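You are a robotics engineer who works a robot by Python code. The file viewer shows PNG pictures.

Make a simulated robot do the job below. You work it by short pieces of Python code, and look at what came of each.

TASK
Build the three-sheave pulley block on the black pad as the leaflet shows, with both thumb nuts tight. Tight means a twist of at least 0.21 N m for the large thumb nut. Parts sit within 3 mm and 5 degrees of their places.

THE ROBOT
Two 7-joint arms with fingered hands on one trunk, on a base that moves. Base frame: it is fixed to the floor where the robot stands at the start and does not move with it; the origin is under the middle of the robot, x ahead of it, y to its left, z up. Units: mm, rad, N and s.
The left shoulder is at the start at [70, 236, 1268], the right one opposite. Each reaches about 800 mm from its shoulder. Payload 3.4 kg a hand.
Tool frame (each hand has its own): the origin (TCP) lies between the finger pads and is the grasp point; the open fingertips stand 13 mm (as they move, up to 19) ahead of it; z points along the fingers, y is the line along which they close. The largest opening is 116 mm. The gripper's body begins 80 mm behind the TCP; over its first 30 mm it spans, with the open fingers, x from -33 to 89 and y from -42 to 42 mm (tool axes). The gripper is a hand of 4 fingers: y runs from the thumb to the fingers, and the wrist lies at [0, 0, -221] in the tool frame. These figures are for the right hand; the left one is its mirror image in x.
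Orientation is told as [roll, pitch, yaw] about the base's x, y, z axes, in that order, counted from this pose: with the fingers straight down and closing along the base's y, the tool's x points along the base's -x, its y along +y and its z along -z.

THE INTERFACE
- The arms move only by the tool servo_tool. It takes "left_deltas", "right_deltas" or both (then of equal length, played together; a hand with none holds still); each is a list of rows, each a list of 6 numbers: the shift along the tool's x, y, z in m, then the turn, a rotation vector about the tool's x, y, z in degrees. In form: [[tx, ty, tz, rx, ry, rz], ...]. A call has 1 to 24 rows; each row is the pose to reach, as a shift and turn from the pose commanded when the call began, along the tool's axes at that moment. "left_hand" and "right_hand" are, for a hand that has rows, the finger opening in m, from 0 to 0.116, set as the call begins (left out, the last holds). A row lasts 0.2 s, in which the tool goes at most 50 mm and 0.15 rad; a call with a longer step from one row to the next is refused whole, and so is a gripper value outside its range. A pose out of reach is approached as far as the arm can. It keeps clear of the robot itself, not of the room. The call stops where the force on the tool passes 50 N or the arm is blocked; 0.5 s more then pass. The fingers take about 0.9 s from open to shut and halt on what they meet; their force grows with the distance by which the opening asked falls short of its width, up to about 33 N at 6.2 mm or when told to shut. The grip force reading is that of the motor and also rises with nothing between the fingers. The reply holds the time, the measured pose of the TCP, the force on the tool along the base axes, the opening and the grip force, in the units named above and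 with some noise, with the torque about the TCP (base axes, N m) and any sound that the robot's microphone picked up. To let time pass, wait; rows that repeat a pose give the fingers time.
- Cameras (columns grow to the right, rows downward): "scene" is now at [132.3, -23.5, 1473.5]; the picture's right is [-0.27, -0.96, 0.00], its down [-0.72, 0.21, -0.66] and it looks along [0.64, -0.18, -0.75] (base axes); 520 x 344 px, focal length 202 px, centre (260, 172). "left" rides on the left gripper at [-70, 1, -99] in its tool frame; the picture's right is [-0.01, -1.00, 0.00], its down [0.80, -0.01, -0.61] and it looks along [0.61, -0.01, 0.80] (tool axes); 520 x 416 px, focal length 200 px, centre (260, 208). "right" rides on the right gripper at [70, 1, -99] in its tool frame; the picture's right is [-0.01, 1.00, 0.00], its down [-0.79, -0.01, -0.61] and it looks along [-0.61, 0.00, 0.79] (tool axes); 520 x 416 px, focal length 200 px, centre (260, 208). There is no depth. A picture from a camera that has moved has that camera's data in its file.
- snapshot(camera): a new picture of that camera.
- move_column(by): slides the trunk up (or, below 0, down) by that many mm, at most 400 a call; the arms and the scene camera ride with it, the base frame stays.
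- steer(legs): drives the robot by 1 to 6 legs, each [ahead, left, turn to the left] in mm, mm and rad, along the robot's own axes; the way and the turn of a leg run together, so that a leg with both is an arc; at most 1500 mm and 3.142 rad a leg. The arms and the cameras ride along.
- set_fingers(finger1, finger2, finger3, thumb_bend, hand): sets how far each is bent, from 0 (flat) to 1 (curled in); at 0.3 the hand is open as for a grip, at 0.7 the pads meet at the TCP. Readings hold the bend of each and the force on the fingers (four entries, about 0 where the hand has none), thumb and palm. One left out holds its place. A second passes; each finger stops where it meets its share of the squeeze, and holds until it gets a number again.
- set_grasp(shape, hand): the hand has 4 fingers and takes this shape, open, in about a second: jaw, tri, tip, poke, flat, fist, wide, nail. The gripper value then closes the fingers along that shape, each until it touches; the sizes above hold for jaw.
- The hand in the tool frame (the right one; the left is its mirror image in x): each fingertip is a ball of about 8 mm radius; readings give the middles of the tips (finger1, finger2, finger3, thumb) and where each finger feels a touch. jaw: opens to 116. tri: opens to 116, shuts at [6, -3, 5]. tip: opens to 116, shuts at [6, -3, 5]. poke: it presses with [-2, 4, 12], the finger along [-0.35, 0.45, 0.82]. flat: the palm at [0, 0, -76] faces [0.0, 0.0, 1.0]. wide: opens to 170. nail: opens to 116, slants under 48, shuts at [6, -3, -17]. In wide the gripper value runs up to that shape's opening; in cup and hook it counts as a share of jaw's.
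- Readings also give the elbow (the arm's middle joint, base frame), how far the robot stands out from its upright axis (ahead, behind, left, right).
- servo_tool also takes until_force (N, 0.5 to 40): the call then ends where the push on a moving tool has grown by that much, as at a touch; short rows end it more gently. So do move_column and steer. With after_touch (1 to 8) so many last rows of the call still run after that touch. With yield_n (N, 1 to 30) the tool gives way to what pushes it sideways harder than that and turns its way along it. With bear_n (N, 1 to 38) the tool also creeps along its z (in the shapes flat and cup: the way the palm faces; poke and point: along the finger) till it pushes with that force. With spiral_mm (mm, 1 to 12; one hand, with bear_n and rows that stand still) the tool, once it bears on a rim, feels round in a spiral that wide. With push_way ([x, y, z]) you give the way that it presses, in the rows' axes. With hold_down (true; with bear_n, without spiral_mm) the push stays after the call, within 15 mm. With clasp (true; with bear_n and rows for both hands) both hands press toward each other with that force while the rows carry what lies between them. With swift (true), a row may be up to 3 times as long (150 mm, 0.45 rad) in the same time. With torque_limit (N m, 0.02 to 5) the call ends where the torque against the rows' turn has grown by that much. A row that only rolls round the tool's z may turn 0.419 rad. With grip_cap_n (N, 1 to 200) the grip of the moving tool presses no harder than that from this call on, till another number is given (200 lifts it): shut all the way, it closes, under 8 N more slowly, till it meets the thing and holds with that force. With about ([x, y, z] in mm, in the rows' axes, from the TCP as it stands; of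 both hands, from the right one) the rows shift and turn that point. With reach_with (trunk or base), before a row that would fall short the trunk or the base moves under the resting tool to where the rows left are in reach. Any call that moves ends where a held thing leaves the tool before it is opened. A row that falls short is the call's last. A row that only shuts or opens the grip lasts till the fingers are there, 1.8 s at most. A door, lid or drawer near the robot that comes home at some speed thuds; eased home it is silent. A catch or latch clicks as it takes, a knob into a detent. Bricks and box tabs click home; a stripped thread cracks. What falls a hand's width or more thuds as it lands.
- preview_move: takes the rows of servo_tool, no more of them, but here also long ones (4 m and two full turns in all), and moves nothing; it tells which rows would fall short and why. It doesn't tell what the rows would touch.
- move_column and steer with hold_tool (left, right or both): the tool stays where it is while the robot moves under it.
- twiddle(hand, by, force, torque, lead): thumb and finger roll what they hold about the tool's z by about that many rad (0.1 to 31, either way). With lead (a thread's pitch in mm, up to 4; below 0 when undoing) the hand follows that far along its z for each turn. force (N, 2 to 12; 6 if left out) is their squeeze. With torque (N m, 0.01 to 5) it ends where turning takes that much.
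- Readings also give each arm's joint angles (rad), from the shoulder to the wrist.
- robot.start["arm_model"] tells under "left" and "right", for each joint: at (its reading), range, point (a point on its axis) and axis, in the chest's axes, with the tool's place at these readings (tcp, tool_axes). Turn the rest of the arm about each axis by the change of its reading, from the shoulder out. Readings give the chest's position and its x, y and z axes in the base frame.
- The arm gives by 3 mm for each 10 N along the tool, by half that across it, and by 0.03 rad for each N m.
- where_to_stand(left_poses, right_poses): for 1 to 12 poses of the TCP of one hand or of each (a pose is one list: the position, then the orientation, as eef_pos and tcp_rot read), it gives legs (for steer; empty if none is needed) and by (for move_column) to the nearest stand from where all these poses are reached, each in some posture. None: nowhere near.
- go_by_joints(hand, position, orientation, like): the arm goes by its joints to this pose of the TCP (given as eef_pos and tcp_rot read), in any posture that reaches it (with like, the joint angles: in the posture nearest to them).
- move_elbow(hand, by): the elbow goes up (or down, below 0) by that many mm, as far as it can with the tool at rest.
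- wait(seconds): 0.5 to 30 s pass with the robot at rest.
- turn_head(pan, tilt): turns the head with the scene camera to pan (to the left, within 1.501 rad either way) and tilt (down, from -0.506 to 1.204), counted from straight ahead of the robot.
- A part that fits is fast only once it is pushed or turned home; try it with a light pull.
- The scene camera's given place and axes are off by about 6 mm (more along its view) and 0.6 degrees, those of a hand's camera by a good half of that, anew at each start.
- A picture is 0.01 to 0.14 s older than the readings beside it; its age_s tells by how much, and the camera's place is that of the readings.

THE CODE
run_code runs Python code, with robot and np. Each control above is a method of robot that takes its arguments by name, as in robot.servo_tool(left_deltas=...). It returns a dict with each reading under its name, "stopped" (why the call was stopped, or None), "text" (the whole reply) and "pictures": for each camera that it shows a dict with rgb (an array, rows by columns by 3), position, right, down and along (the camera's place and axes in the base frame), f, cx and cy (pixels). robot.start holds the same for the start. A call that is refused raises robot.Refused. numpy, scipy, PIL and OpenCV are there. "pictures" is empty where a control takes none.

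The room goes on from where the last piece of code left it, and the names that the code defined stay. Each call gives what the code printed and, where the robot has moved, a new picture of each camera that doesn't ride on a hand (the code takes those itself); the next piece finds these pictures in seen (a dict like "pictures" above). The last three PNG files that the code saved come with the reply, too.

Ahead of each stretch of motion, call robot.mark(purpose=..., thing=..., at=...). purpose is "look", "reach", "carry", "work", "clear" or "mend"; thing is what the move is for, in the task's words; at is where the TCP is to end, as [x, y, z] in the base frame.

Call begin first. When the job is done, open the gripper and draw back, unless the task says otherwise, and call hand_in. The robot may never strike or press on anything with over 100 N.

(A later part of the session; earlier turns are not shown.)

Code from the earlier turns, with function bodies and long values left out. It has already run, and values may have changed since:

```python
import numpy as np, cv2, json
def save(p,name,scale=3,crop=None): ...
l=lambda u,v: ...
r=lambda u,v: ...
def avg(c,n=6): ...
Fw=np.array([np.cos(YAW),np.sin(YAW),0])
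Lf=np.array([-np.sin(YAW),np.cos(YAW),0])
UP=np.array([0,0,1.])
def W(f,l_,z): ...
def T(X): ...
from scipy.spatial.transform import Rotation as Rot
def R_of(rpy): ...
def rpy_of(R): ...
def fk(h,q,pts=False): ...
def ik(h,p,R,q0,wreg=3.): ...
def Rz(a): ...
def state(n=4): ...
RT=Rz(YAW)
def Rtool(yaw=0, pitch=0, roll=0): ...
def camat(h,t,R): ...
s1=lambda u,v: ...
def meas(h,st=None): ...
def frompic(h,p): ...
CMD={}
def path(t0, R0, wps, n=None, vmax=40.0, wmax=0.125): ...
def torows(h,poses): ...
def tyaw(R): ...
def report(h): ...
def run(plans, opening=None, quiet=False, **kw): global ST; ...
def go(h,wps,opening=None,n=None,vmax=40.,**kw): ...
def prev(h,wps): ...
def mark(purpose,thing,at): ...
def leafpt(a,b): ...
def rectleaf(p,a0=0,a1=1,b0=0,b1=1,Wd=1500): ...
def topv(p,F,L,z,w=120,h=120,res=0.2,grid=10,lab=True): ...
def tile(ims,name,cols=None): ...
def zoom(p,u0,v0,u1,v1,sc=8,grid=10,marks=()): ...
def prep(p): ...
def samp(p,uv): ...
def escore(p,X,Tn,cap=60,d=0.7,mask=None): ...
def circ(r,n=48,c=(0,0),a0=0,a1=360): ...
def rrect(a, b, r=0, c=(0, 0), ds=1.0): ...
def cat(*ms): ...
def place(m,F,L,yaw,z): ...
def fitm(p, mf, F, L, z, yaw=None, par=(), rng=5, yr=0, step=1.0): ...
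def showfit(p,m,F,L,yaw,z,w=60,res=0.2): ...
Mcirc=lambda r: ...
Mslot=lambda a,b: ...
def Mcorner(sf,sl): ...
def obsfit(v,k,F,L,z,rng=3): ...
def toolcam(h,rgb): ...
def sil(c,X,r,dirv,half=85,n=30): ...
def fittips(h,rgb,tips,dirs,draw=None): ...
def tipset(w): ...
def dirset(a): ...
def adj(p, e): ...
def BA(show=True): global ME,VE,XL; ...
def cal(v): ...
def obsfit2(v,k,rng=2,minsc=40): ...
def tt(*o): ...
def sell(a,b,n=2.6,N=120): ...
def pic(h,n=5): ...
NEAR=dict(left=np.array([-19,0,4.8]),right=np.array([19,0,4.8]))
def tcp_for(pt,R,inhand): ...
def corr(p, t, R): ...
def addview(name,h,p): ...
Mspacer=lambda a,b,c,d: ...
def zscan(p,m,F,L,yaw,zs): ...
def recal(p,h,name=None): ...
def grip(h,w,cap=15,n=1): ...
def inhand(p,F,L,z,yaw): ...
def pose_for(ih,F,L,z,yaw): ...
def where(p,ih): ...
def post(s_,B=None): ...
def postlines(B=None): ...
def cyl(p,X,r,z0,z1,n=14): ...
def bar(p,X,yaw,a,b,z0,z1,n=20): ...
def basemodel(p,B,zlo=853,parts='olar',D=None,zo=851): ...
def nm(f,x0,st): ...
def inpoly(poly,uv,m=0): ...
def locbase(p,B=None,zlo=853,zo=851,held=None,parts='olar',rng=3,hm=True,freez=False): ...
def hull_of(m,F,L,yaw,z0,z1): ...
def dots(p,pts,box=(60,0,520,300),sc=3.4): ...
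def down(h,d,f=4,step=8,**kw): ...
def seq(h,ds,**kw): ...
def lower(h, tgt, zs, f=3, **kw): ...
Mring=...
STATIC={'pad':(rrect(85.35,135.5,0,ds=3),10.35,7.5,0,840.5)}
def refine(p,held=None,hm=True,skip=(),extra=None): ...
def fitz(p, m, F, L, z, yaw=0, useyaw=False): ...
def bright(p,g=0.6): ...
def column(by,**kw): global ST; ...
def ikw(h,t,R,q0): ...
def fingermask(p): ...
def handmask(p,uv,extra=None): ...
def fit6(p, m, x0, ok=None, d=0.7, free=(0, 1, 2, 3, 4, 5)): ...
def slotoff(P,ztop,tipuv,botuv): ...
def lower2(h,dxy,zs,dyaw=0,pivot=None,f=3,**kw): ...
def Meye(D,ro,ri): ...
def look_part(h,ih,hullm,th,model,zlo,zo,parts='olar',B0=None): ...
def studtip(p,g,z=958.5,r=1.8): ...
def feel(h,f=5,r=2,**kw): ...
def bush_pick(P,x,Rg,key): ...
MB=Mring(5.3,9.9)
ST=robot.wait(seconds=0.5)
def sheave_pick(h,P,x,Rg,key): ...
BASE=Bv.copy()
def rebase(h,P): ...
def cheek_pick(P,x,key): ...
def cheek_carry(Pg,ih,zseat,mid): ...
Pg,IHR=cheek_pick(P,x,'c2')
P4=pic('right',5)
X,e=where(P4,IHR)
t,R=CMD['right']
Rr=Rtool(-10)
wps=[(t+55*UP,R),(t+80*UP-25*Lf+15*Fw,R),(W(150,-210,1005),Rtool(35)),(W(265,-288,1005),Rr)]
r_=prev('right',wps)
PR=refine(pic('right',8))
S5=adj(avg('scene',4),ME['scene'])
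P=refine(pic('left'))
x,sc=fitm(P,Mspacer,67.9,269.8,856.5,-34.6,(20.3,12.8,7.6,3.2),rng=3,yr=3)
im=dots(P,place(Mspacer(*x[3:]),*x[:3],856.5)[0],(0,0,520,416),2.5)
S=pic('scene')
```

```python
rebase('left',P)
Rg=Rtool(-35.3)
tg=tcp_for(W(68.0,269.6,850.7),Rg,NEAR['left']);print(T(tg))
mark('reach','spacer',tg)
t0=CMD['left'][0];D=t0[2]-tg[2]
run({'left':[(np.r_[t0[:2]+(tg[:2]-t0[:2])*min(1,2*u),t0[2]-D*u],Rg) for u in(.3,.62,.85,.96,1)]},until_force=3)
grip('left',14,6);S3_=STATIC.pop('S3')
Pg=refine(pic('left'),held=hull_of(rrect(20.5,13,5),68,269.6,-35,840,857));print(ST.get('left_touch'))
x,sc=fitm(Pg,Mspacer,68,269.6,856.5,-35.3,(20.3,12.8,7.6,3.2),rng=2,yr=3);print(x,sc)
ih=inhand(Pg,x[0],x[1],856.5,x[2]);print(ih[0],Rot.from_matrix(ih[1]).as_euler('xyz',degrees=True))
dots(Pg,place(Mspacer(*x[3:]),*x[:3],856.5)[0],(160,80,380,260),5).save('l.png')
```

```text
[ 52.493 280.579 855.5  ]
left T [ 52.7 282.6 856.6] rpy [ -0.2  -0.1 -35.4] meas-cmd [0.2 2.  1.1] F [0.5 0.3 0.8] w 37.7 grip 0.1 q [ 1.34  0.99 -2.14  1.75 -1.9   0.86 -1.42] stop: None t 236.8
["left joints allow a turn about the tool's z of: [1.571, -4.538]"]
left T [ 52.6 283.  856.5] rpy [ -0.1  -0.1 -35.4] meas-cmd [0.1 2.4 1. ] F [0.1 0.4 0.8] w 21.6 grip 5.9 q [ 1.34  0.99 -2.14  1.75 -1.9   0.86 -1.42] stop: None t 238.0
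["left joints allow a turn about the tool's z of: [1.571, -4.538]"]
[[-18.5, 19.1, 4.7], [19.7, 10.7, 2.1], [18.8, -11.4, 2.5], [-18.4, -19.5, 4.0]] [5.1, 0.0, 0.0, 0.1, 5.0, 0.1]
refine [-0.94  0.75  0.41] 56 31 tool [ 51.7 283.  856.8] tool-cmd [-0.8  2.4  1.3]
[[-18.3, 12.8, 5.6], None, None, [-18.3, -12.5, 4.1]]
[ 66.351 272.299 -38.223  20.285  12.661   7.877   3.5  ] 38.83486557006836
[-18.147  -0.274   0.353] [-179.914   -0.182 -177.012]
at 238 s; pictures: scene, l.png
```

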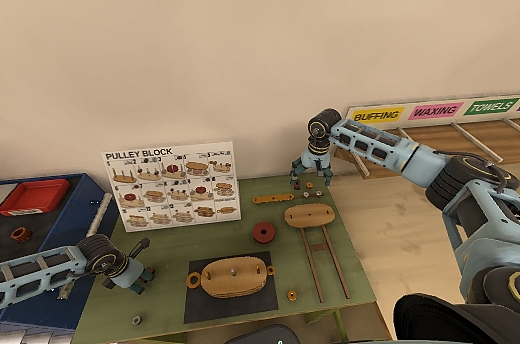

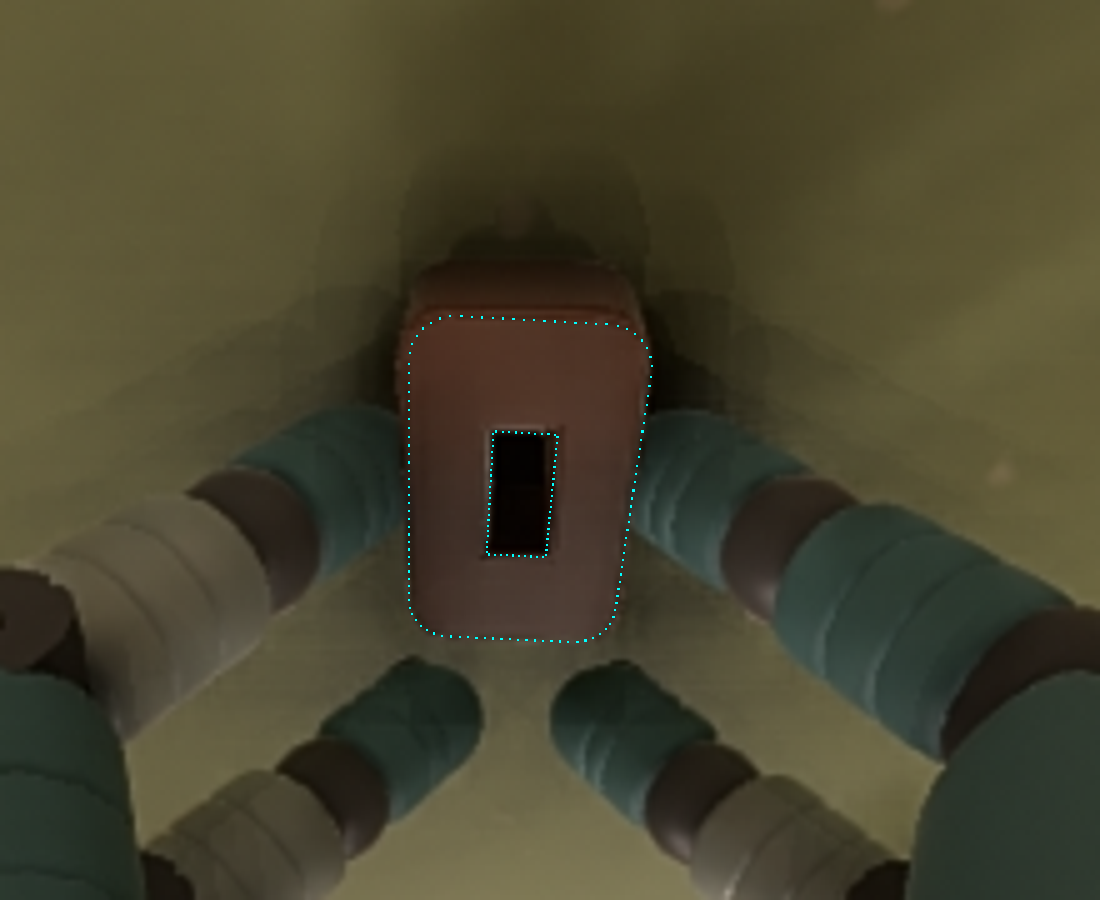

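```python
Ms=Mspacer(20.4,12.8,7.6,3.2)
best=None
for y0 in (-38,-36.5,-35):
    for dl in (0,.5):
        xx,s_=nm(lambda x:-escore(Pg,*place(Ms,x[0],x[1],x[2],856.5)),[66.5+dl*.5,272.3+dl,y0],[.4,.4,1]);print(xx.round(2),s_)
        if best is None or abs(s_)>abs(best[1]): best=(xx,s_)
x=best[0]
dots(Pg,place(Ms,*x[:3],856.5)[0],(210,120,320,230),9).save('l.png')
ih=inhand(Pg,x[0],x[1],856.5,x[2]);print(ih[0],Rot.from_matrix(ih[1]).as_euler('xyz',degrees=True))
pl=post(1);tq,Rq=pose_for(ih,*pl,982,BASE[2]);print(T(tq),tyaw(Rq))
t3=corr(Pg,tq,Rq)
t0,R0=CMD['left']
wps=[(t0+20*UP,R0),(W(25,200,965),Rtool(-18)),(t3[0]+14*UP+40*Lf,t3[1]),(t3[0]+6*UP+3*Lf,t3[1]),t3]
prev('left',wps)
```

```text
[ 66.38 272.41 -36.95] 37.361785888671875
[ 66.38 272.41 -36.96] 37.36159133911133
[ 66.38 272.41 -36.94] 37.361793518066406
[ 66.42 272.4  -36.71] 37.352455139160156
[ 66.38 272.41 -36.95] 37.361793518066406
[ 66.38 272.41 -36.94] 37.36183166503906
[-18.106  -0.163   0.352] [-179.91    -0.18  -178.292]
[  2.817  61.881 982.296] [-0.095 -0.177  0.913]
every row is in reach
left fingertips at the last pose, as now bent (base frame): [[634.0, -14.0, 977.0], [596.0, -8.0, 980.0], [588.0, -29.0, 980.0], [620.0, -49.0, 978.0]]
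at 238 s; pictures: scene, l.png
```

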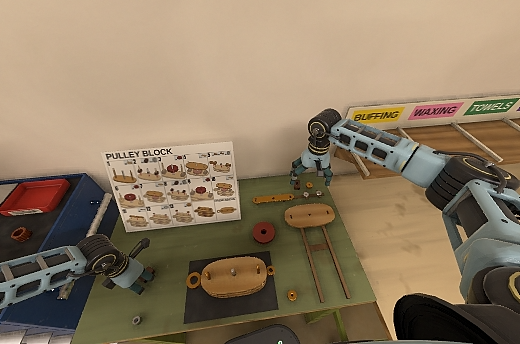

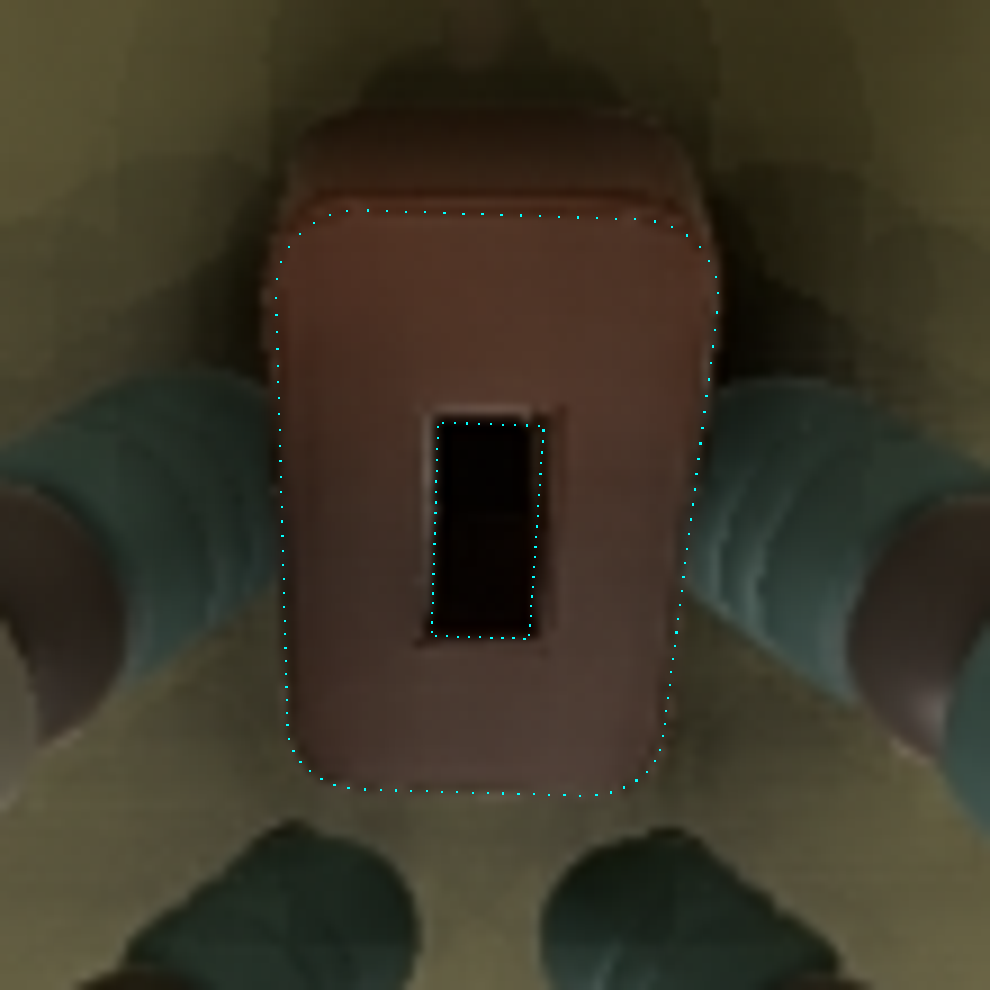

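```python
mark('carry','spacer',pose_for(ih,*pl,920.5,BASE[2])[0])
go('left',wps)
P,x,B,pts=look_part('left',ih,rrect(20.5,13,5),16.5,Ms,907,904)
print('post',post(1,B),'part',x[:4],'d',post(1,B)-x[:2])
dots(P,pts,(100,0,520,300),3.6).save('l.png')
zoom(bright(P),230,120,300,220,10,5).save('l2.png')
```

```text
left T [  2.7  58.2 984.4] rpy [-0.2  0.1  0.7] meas-cmd [-0.9 -1.3  3.4] F [ 0.9 -0.2 -0.8] w 20.8 grip 6.1 q [ 1.45  0.6  -1.92  2.2  -1.91  1.3  -0.04] stop: None t 241.4
["left joints allow a turn about the tool's z of: [2.967, -3.142]"]
refine [-1.12 -0.64 -0.45] 48 235 tool [  3.1  59.  983.3] tool-cmd [-0.6 -0.5  2.3]
part by grasp [ 21.17  59.07 982.97] [ 0.1   0.14 -0.96] [5.6, 0.1, 0.1, 0.0, 5.6, 0.1]
fit6 [ 21.81  59.2  982.97   0.31   0.     0.  ] 50 144
base [19.02 -9.04 -0.94] 53 n 137
post [20.183 62.149] part [ 21.807  59.205 982.969   0.306] d [-1.624  2.944]
at 241 s; pictures: scene, l.png, l2.png
```

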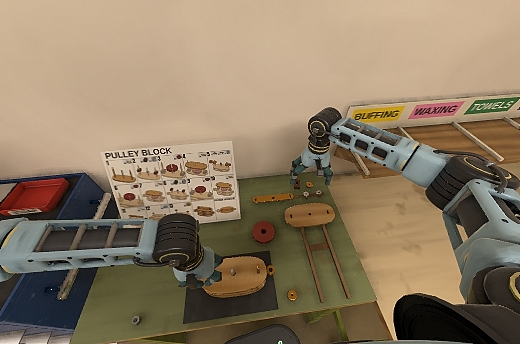

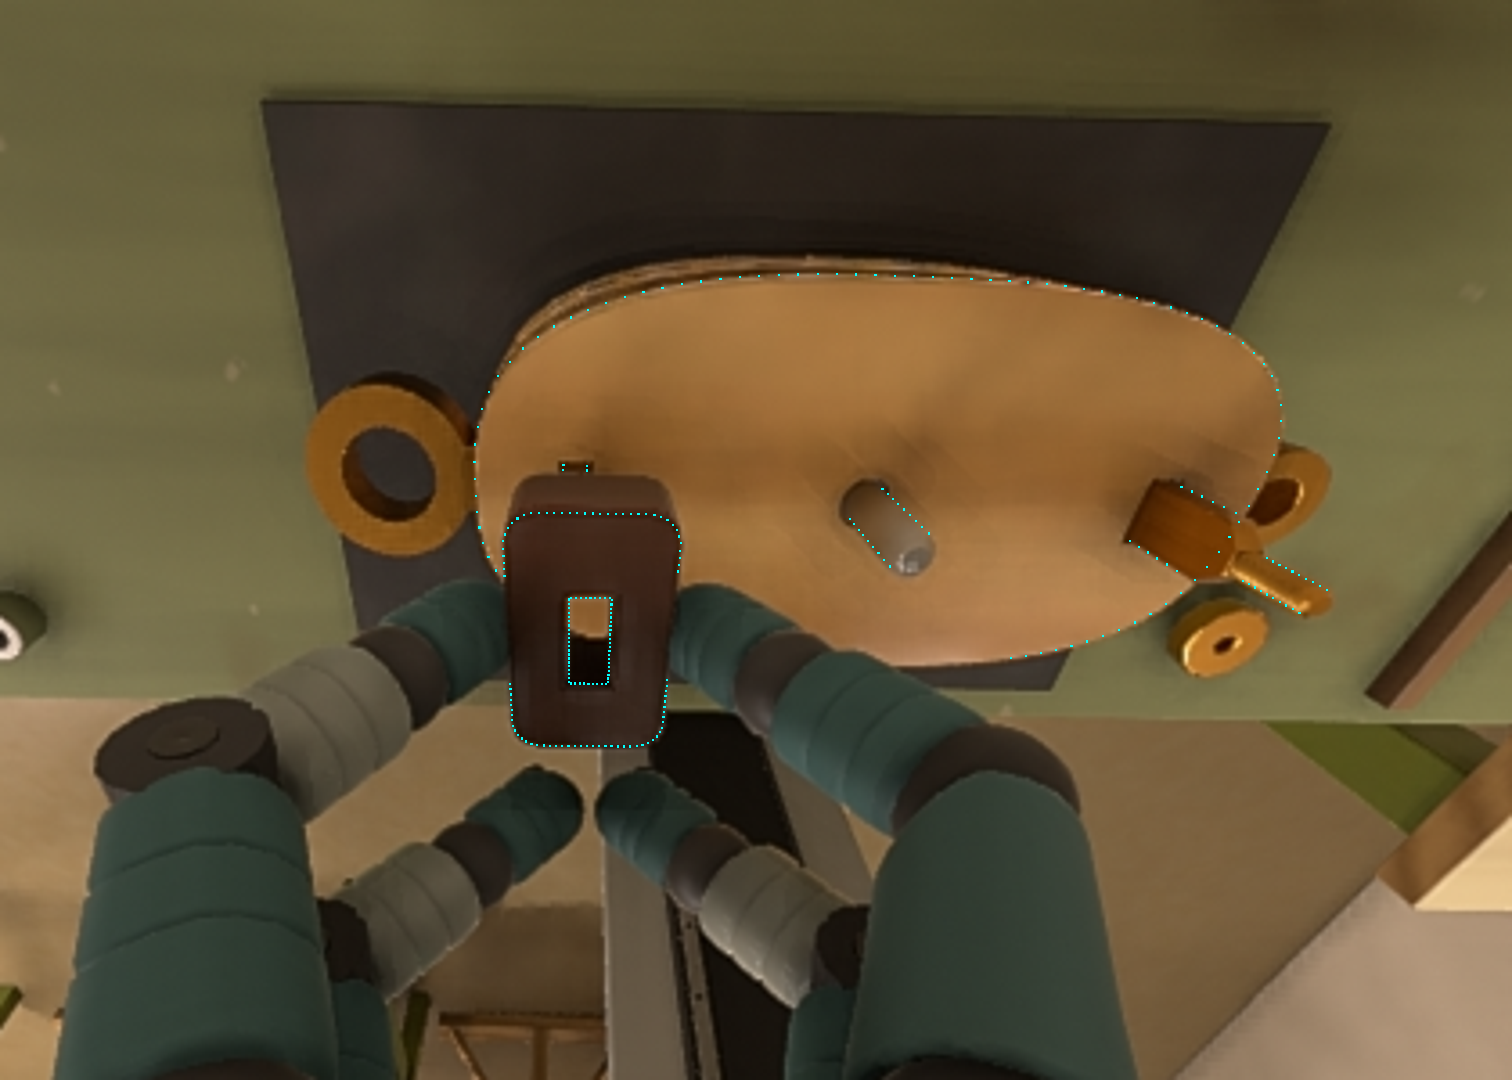

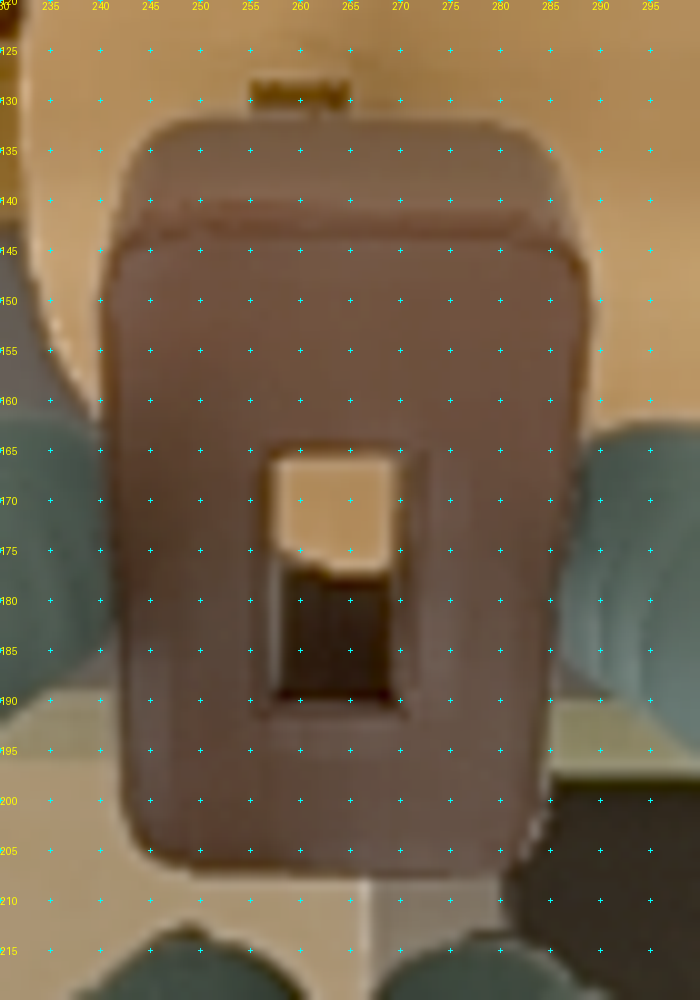

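```python
rebase('left',P);ih=inhand(P,*x[:4])
t,R=CMD['left'];Q=Rz(np.radians(-1.0));piv=W(*x[:3]);d=np.array([-1.4,2.5,0])
t2=piv+Q@(t-piv)+RT@d
pl_=[((t+t2)/2-1.5*UP,Q@R)]+[(t2-z*UP,Q@R) for z in(3,5.5,8,10.5,14,18,22,24)]
run({'left':pl_},until_force=3)
P,x,B,pts=look_part('left',ih,rrect(20.5,13,5),16.5,Ms,907,904,B0=B)
print('post',post(1,B),'part',x[:4],'d',post(1,B)-x[:2])
dots(P,pts,(100,0,520,300),3.6).save('l.png')
zoom(bright(P),230,120,300,220,10,5).save('l2.png')
```

```text
left T [  0.7  62.6 958.4] rpy [ 0.   0.3 -0.2] meas-cmd [-1.   0.8 -0.9] F [ 0.2  0.4 -0.7] w 20.8 grip 6.2 q [ 1.4   0.59 -1.96  2.16 -1.97  1.26 -0.06] stop: None t 243.8
["left joints allow a turn about the tool's z of: [3.142, -3.84]"]
refine [-0.65 -0.64  0.3 ] 46 247 tool [  2.1  62.3 957.8] tool-cmd [ 0.5  0.5 -1.5]
part by grasp [ 20.86  62.16 957.39] [ 0.11  0.21 -0.72] [5.6, 0.1, 0.0, 0.0, 5.6, 0.0]
fit6 [ 20.29  62.16 957.39  -1.05   0.     0.  ] 45 143
base [19.25 -9.43 -1.05] 51 n 130
post [20.553 61.754] part [ 20.287  62.164 957.393  -1.046] d [ 0.265 -0.41 ]
at 244 s; pictures: scene, l.png, l2.png
```

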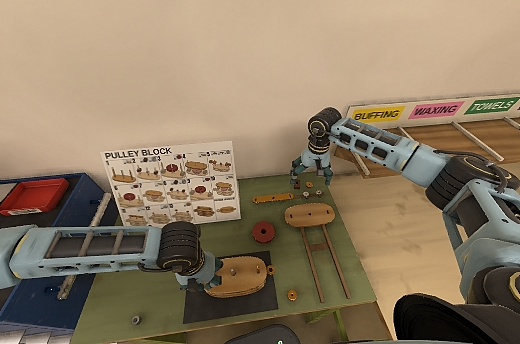

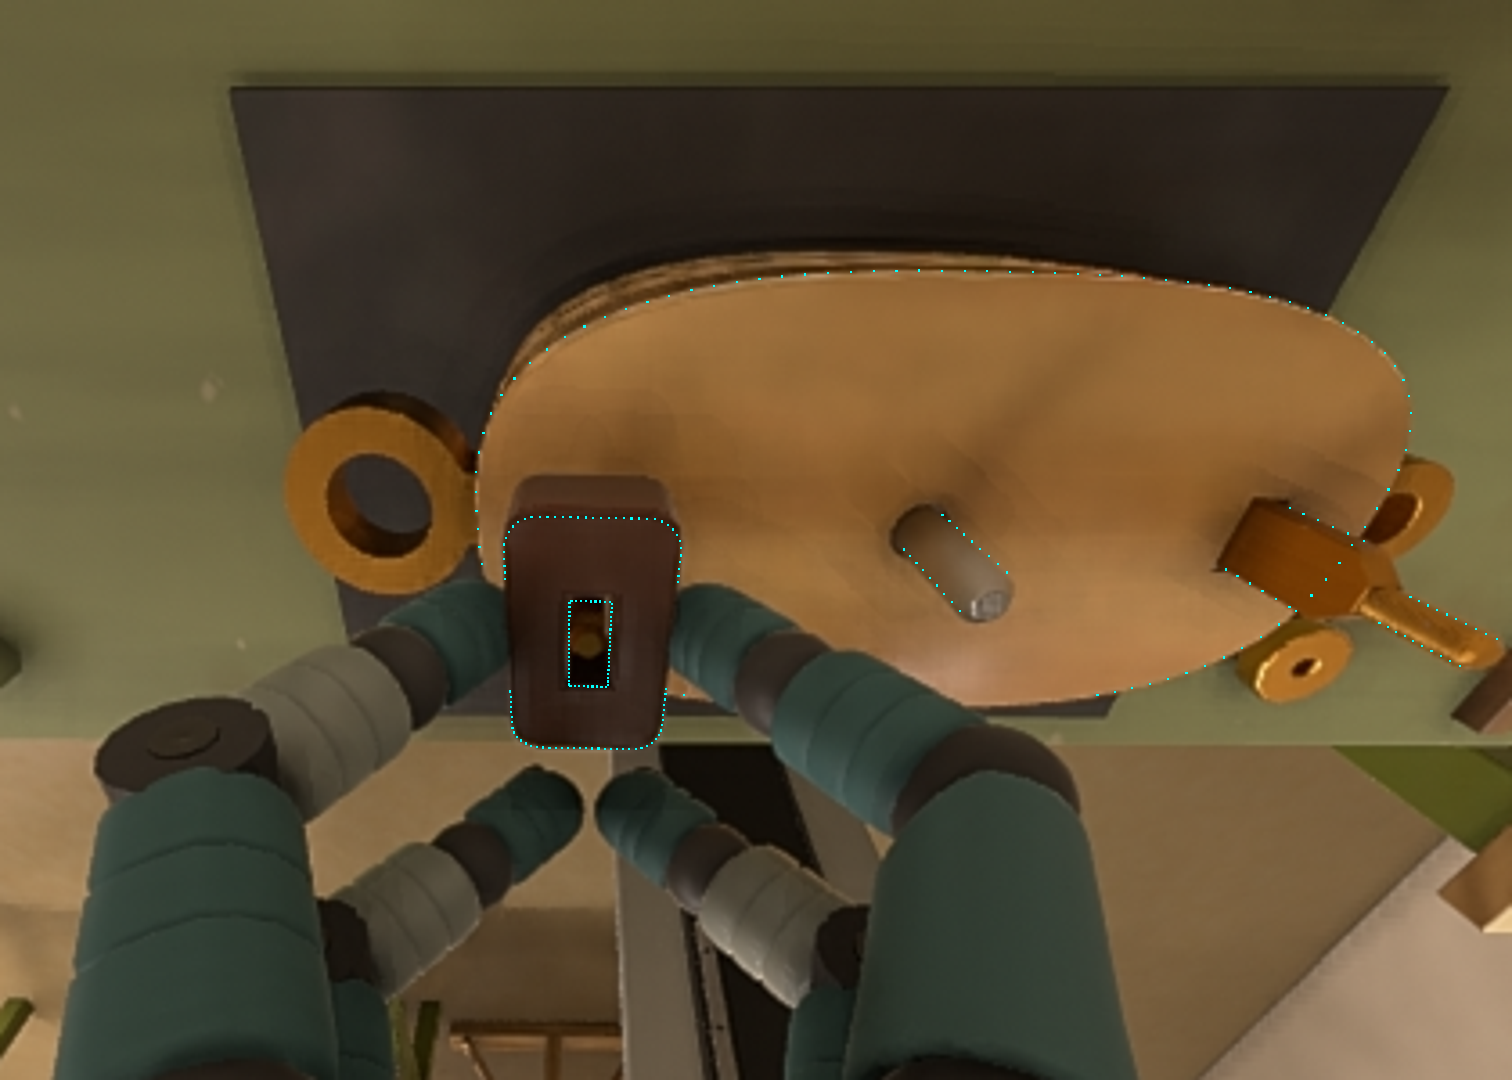

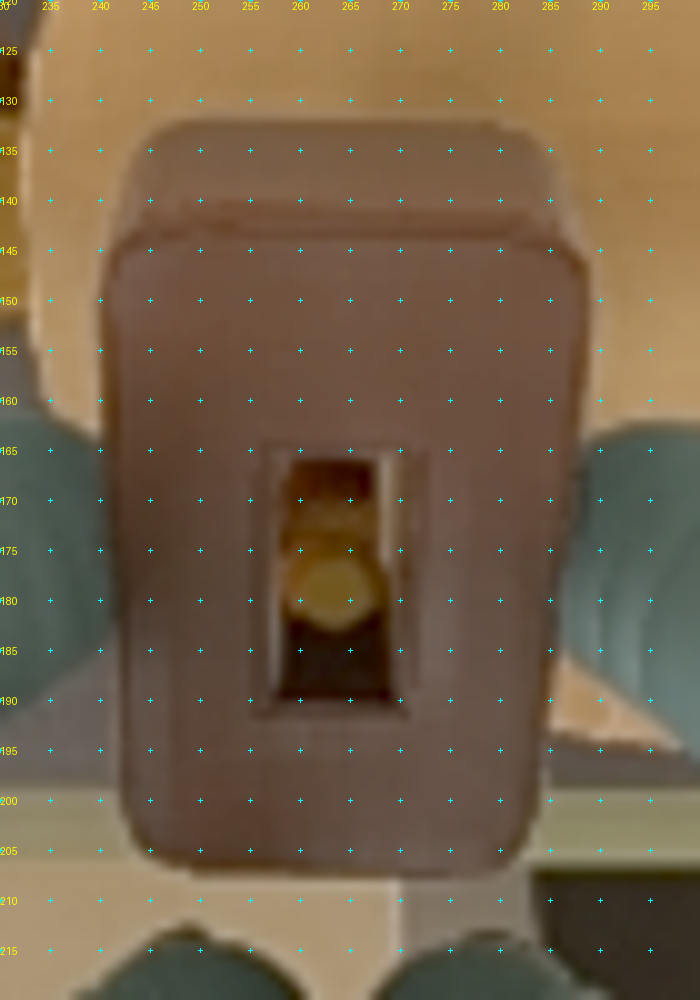

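```python
lower2('left',np.array([0.2,0.0]),[2,4,6,8,10.5,13,16,20,25,30,33,35,36.5,38,39],f=3.5)
P=refine(pic('left'),held=hull_of(rrect(20.5,13,5),20.3,62,-1,904,925));print(where(P,ih),ST['left_finger forces'])
zoom(P,100,0,520,300,3.6,0).save('l.png')
```

```text
left T [  1.6  62.7 922.2] rpy [ 0.   0.2 -0.2] meas-cmd [0. 0. 0.] F [0.3 0.3 2.5] w 20.8 grip 6.1 q [ 1.33  0.56 -2.    2.08 -2.05  1.21 -0.07] stop: stopped in row 15 (left hand): the force on the tool changed by as much as was asked; the commanded pose now lies on the row's line, as far along as the tool got t 247.4
["left joints allow a turn about the tool's z of: [3.142, -3.84]", "stopped in row 15 (left hand): the force on the tool changed by as much as was asked; the commanded pose now lies on the row's line, as far along as the tool got"]
refine [-0.31 -1.08  0.84] 46 235 tool [  2.6  62.3 921.8] tool-cmd [ 1.  -0.4 -0.4]
(array([ 21.355,  62.236, 921.475]), array([ 0.087,  0.021, -0.572])) [6.1, 0.0, 0.0, 0.0, 5.7, 0.1]
at 247 s; pictures: scene, l.png
```

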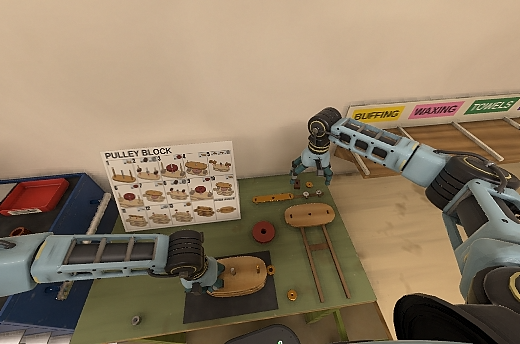

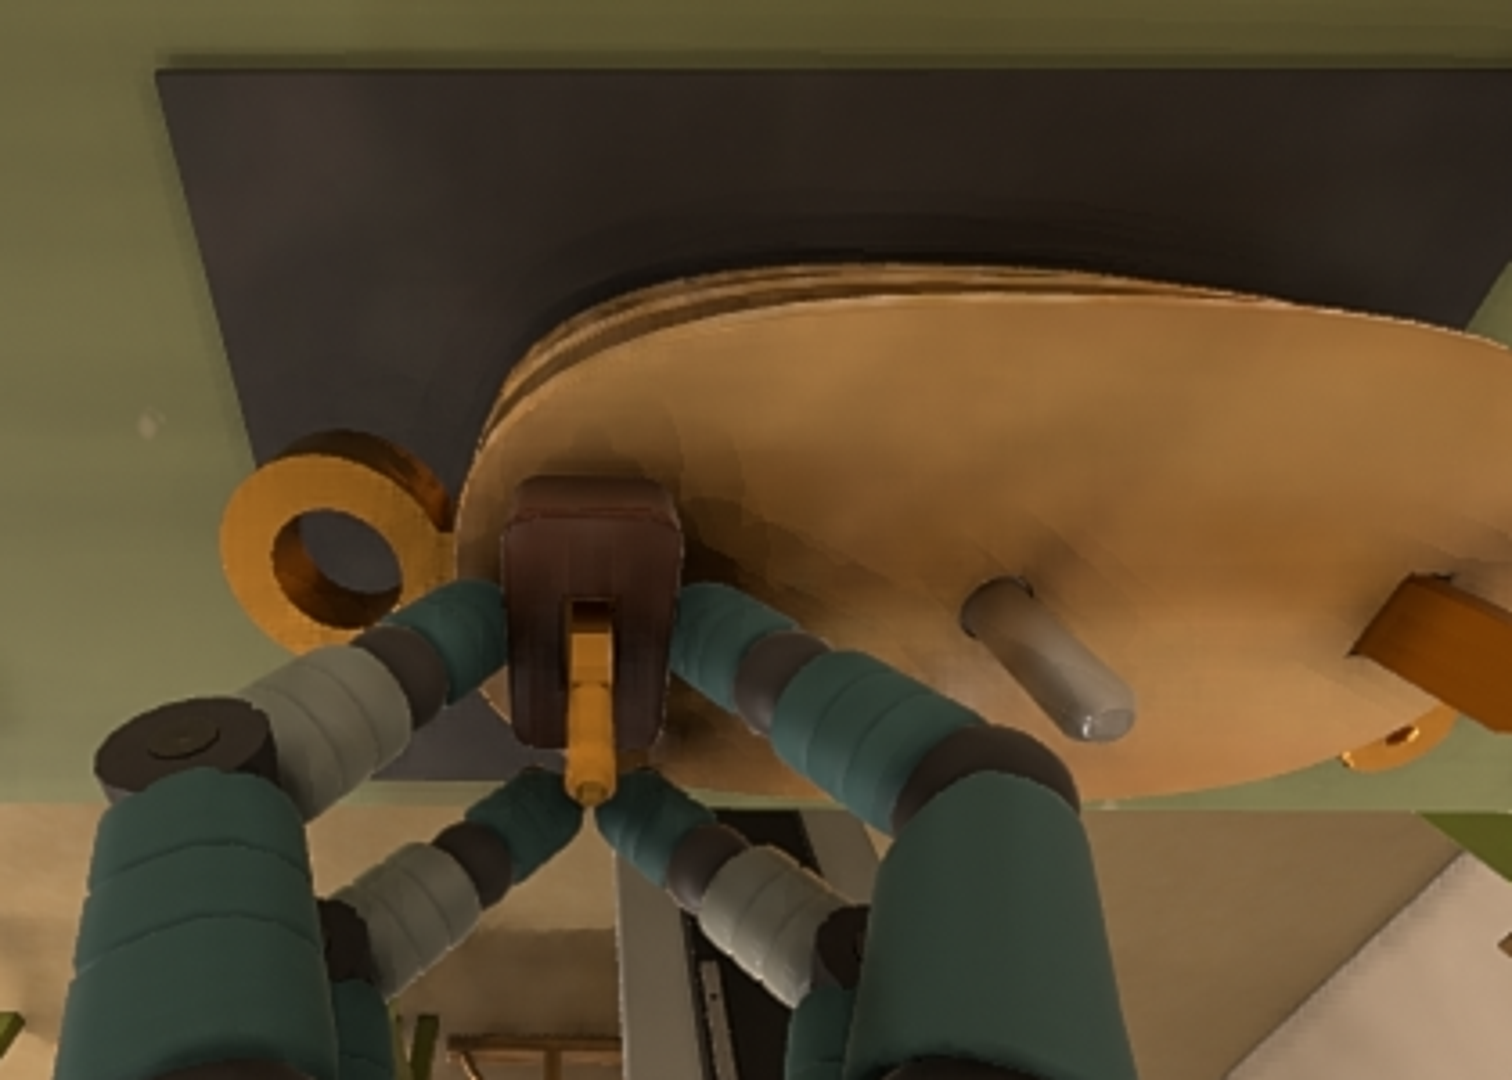

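```python
BASE=np.array([19.4,-9.3,-0.95])
t0,R0=CMD['left']
Rg=Rtool(0)
hv=tcp_for(W(-50.5,269.9,876),Rg,NEAR['left'])
wps=[(t0+28*UP,R0),(t0+58*UP+8*Lf,R0),(W(-35,180,965),Rg),(hv+30*UP-6*Lf,Rg),(hv,Rg)]
r_=prev('left',wps);assert 'every row' in r_['text']
mark('clear','spacer',t0+58*UP)
grip('left',34,6)
mark('reach','bush',hv-25*UP)
go('left',wps)
P=refine(pic('left'))
x,sc=fitm(P,Mring,-50.5,269.9,855.5,None,(5.3,9.8),rng=3);print(x,sc)
dots(P,place(Mring(*x[3:]),x[0],x[1],0,855.5)[0],(0,0,520,416),2.5).save('l.png')
```

```text
every row is in reach
left fingertips at the last pose, as now bent (base frame): [[644.0, 208.0, 875.0], [604.0, 211.0, 879.0], [598.0, 195.0, 879.0], [629.0, 173.0, 876.0]]
left T [  1.2  62.7 921.2] rpy [ 0.   0.2 -0.2] meas-cmd [-0.4  0.  -1. ] F [ 0.6 -0.1 -0.2] w 34.6 grip 0.1 q [ 1.33  0.56 -2.    2.09 -2.05  1.21 -0.07] stop: None t 248.5
["left joints allow a turn about the tool's z of: [3.142, -3.84]"]
[[-18.8, 25.4, 4.8], [19.7, 23.1, 3.6], [18.8, -23.7, 4.1], [-17.9, -25.7, 4.8]] [0.1, 0.2, 0.1, 0.1, 0.0, 0.0]
left T [-68.8 270.9 879.7] rpy [ 0.2 -0.2 -0.2] meas-cmd [ 0.7  1.  -1.1] F [ 0.   0.2 -0.3] w 34.8 grip 0.0 q [ 1.29  1.34 -2.18  2.22 -2.27  0.95 -0.59] stop: None t 252.1
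["left joints allow a turn about the tool's z of: [2.443, -3.665]"]
refine [1.06 0.92 0.79] 71 93 tool [-66.1 270.2 880.9] tool-cmd [3.4 0.3 0.1]
[-50.424 269.824  -0.005   5.661   9.648] 108.07834155993032
at 252 s; pictures: scene, l.png
```

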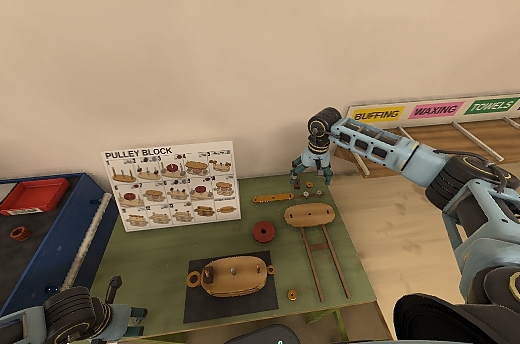

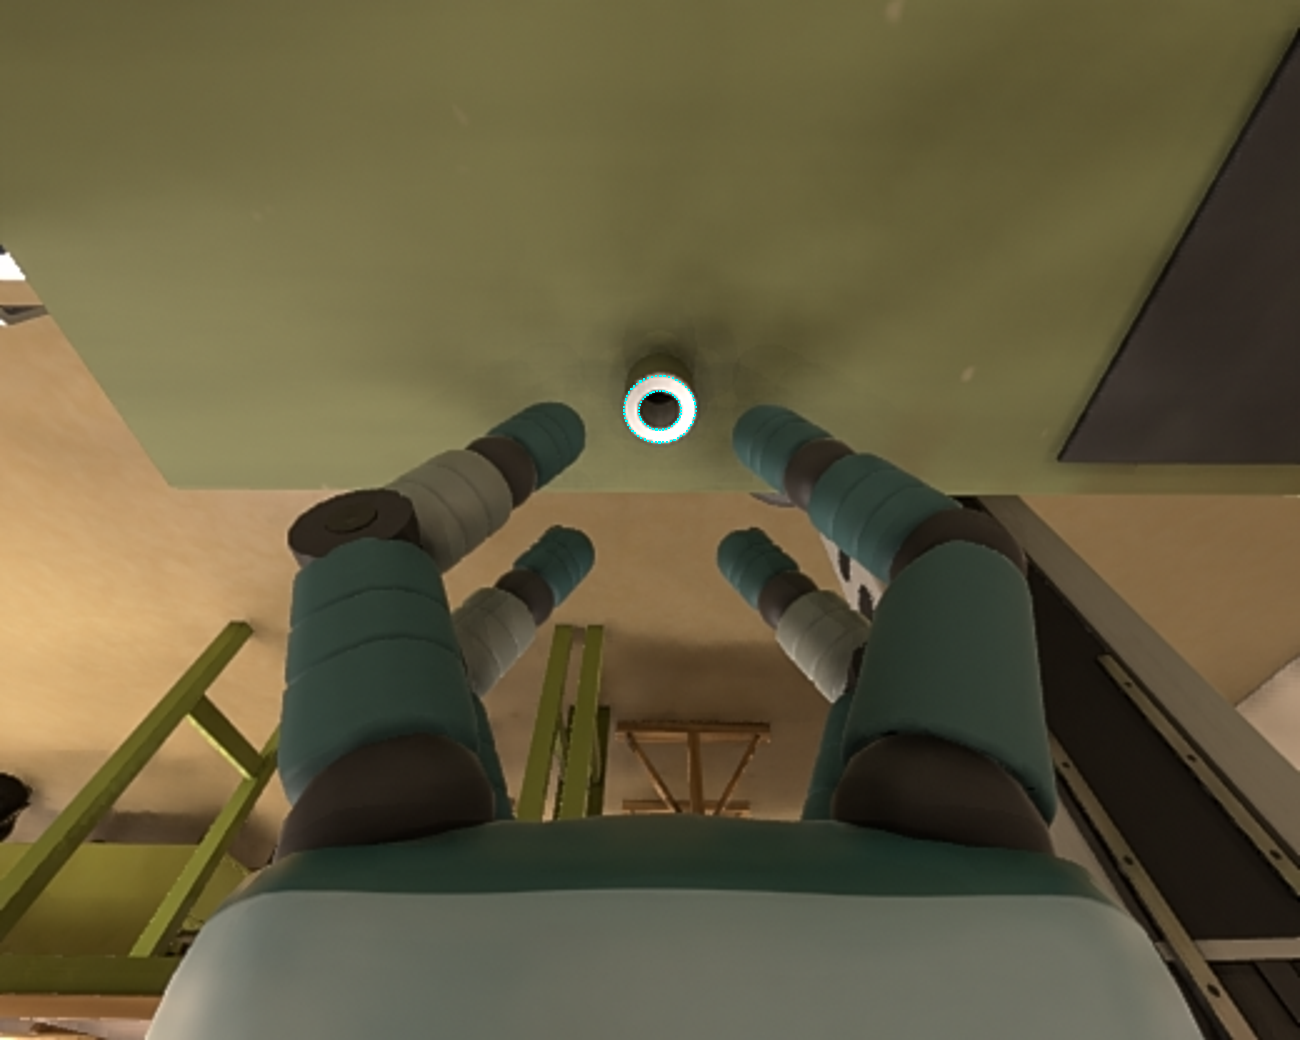

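```python
rebase('left',P)
tg=tcp_for(W(x[0]+0.5,x[1],850.8),Rg,NEAR['left']);t0=CMD['left'][0];D=t0[2]-tg[2]
run({'left':[(np.r_[t0[:2]+(tg[:2]-t0[:2])*min(1,2*u),t0[2]-D*u],Rg) for u in(.3,.62,.85,.96,1)]},until_force=3)
P=refine(pic('left'))
x,sc=fitm(P,Mring,-50.5,269.9,855.5,None,(5.3,9.8),rng=3);print(x,sc)
print(inhand(P,x[0],x[1],855.5,0)[0],P['tips'])
dots(P,place(Mring(*x[3:]),x[0],x[1],0,855.5)[0],(160,80,380,260),5).save('l.png')
```

```text
left T [-70.5 269.3 854.6] rpy [-0.3  0.   0.3] meas-cmd [-1.6 -0.5 -1. ] F [-0.1  0.4 -0.5] w 34.8 grip 0.1 q [ 1.23  1.28 -2.19  2.14 -2.3   0.88 -0.55] stop: None t 253.7
["left joints allow a turn about the tool's z of: [2.443, -3.665]"]
refine [ 1.16 -0.19  1.22] 65 74 tool [-69.4 269.8 855.7] tool-cmd [-0.5 -0.1  0.1]
[-50.289 269.809   0.01    5.759   9.52 ] 82.5729795609556
[-19.127  -0.043   0.155] [[-18.8  25.4   4.8]
 [ 19.2  25.3   4.3]
 [ 18.4 -25.    3.9]
 [-17.6 -25.7   3.4]]
at 254 s; pictures: scene, l.png
```

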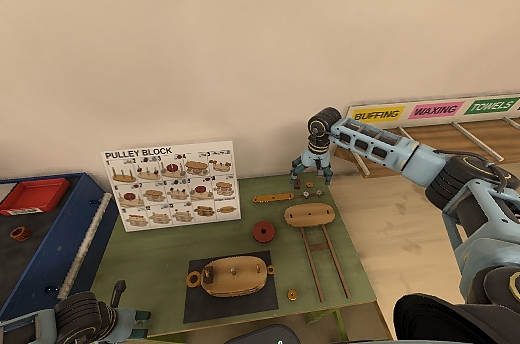

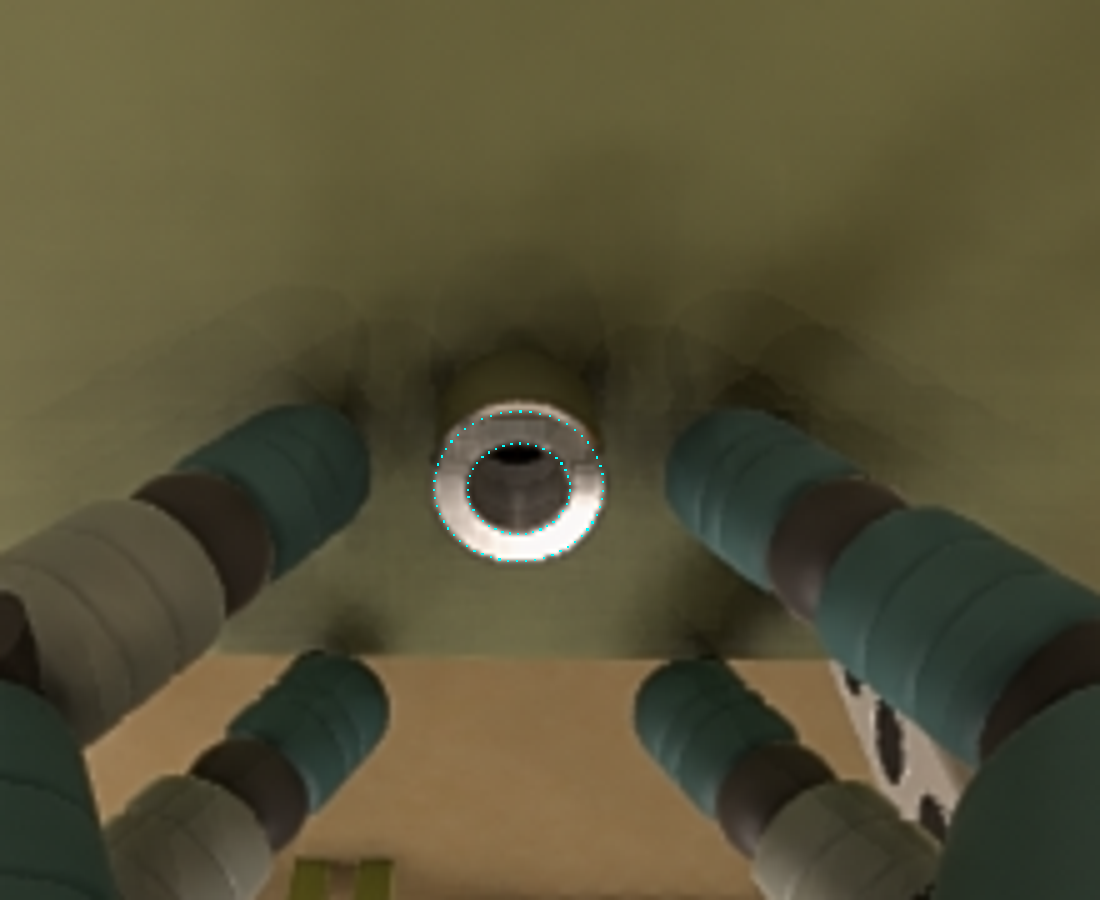

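```python
grip('left',8,5);del STATIC['b2']
Pg=refine(pic('left'),held=hull_of(circ(10),x[0],x[1],0,840,856));print(ST.get('left_touch'))
x,sc=fitm(Pg,Mring,x[0],x[1],855.5,None,(5.3,9.8),rng=2);print(x,sc)
ih=inhand(Pg,x[0],x[1],855.5,0);print(ih[0])
assert ST['left_finger forces'][0]>2.5 and ST['left_finger forces'][4]>2.5
tq,Rq=pose_for(ih,*BASE[:2],963,0);t3=corr(Pg,tq,Rq);t0,R0=CMD['left']
wps=[(t0+22*UP,R0),(W(-50,200,960),R0),(W(-15,80,990),R0),(t3[0]+17*UP+12*Lf,t3[1]),(t3[0]+6*UP,t3[1]),t3]
r_=prev('left',wps);assert 'every row' in r_['text']
mark('carry','bush',pose_for(ih,*BASE[:2],919,0)[0])
go('left',wps)
P,x,B,pts=look_part('left',ih,circ(10),15,MB,907,904)
print('axle',B[:2],'part',x[:4],'d',B[:2]-x[:2])
dots(P,pts,(60,0,480,300),3.6).save('l.png')
```

```text
left T [-70.4 269.4 854.4] rpy [-0.2 -0.1  0.3] meas-cmd [-1.5 -0.4 -1.2] F [-0.4  0.4 -0.5] w 14.6 grip 4.7 q [ 1.22  1.28 -2.19  2.14 -2.3   0.88 -0.55] stop: None t 254.6
["left joints allow a turn about the tool's z of: [2.443, -3.665]"]
[[-19.3, 14.9, 5.4], [18.3, 8.9, 3.2], [18.8, -9.3, 2.5], [-18.1, -15.5, 4.0]] [4.2, 0.0, 0.0, 0.0, 4.1, 0.0]
refine [ 0.7  -1.12  0.39] 49 38 tool [-69.8 269.  854.6] tool-cmd [-0.9 -0.8 -1. ]
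[[-17.9, 9.1, 3.9], None, None, [-18.9, -8.5, 4.9]]
[-50.472 269.073   0.004   5.807   9.541] 79.90351413580368
[-19.336  -0.005  -0.886]
every row is in reach
left fingertips at the last pose, as now bent (base frame): [[604.0, -80.0, 959.0], [566.0, -72.0, 960.0], [560.0, -88.0, 962.0], [592.0, -107.0, 960.0]]
left T [ -2.2  -9.5 963.3] rpy [-0.2  0.   0.2] meas-cmd [-3.2 -0.9  0.2] F [-0.3 -0.3 -0.6] w 14.6 grip 4.7 q [ 1.3   0.36 -1.84  2.05 -1.97  1.37  0.05] stop: None t 258.3
["left joints allow a turn about the tool's z of: [3.142, -3.491]"]
refine [-1.88 -0.53  0.8 ] 44 218 tool [ -1.2  -9.3 961.9] tool-cmd [-2.2 -0.7 -1.2]
part by grasp [ 18.09  -9.16 962.82] [ 0.15 -0.1   0.1 ] [4.4, 0.0, 0.0, 0.0, 4.3, 0.1]
fit6 [ 19.11  -8.95 962.82   0.79   0.     0.  ] 56 58
base [19.5  -9.57 -0.93] 48 n 152
axle [19.499 -9.569] part [ 19.106  -8.949 962.816   0.792] d [ 0.393 -0.62 ]
at 258 s; pictures: scene, l.png
```

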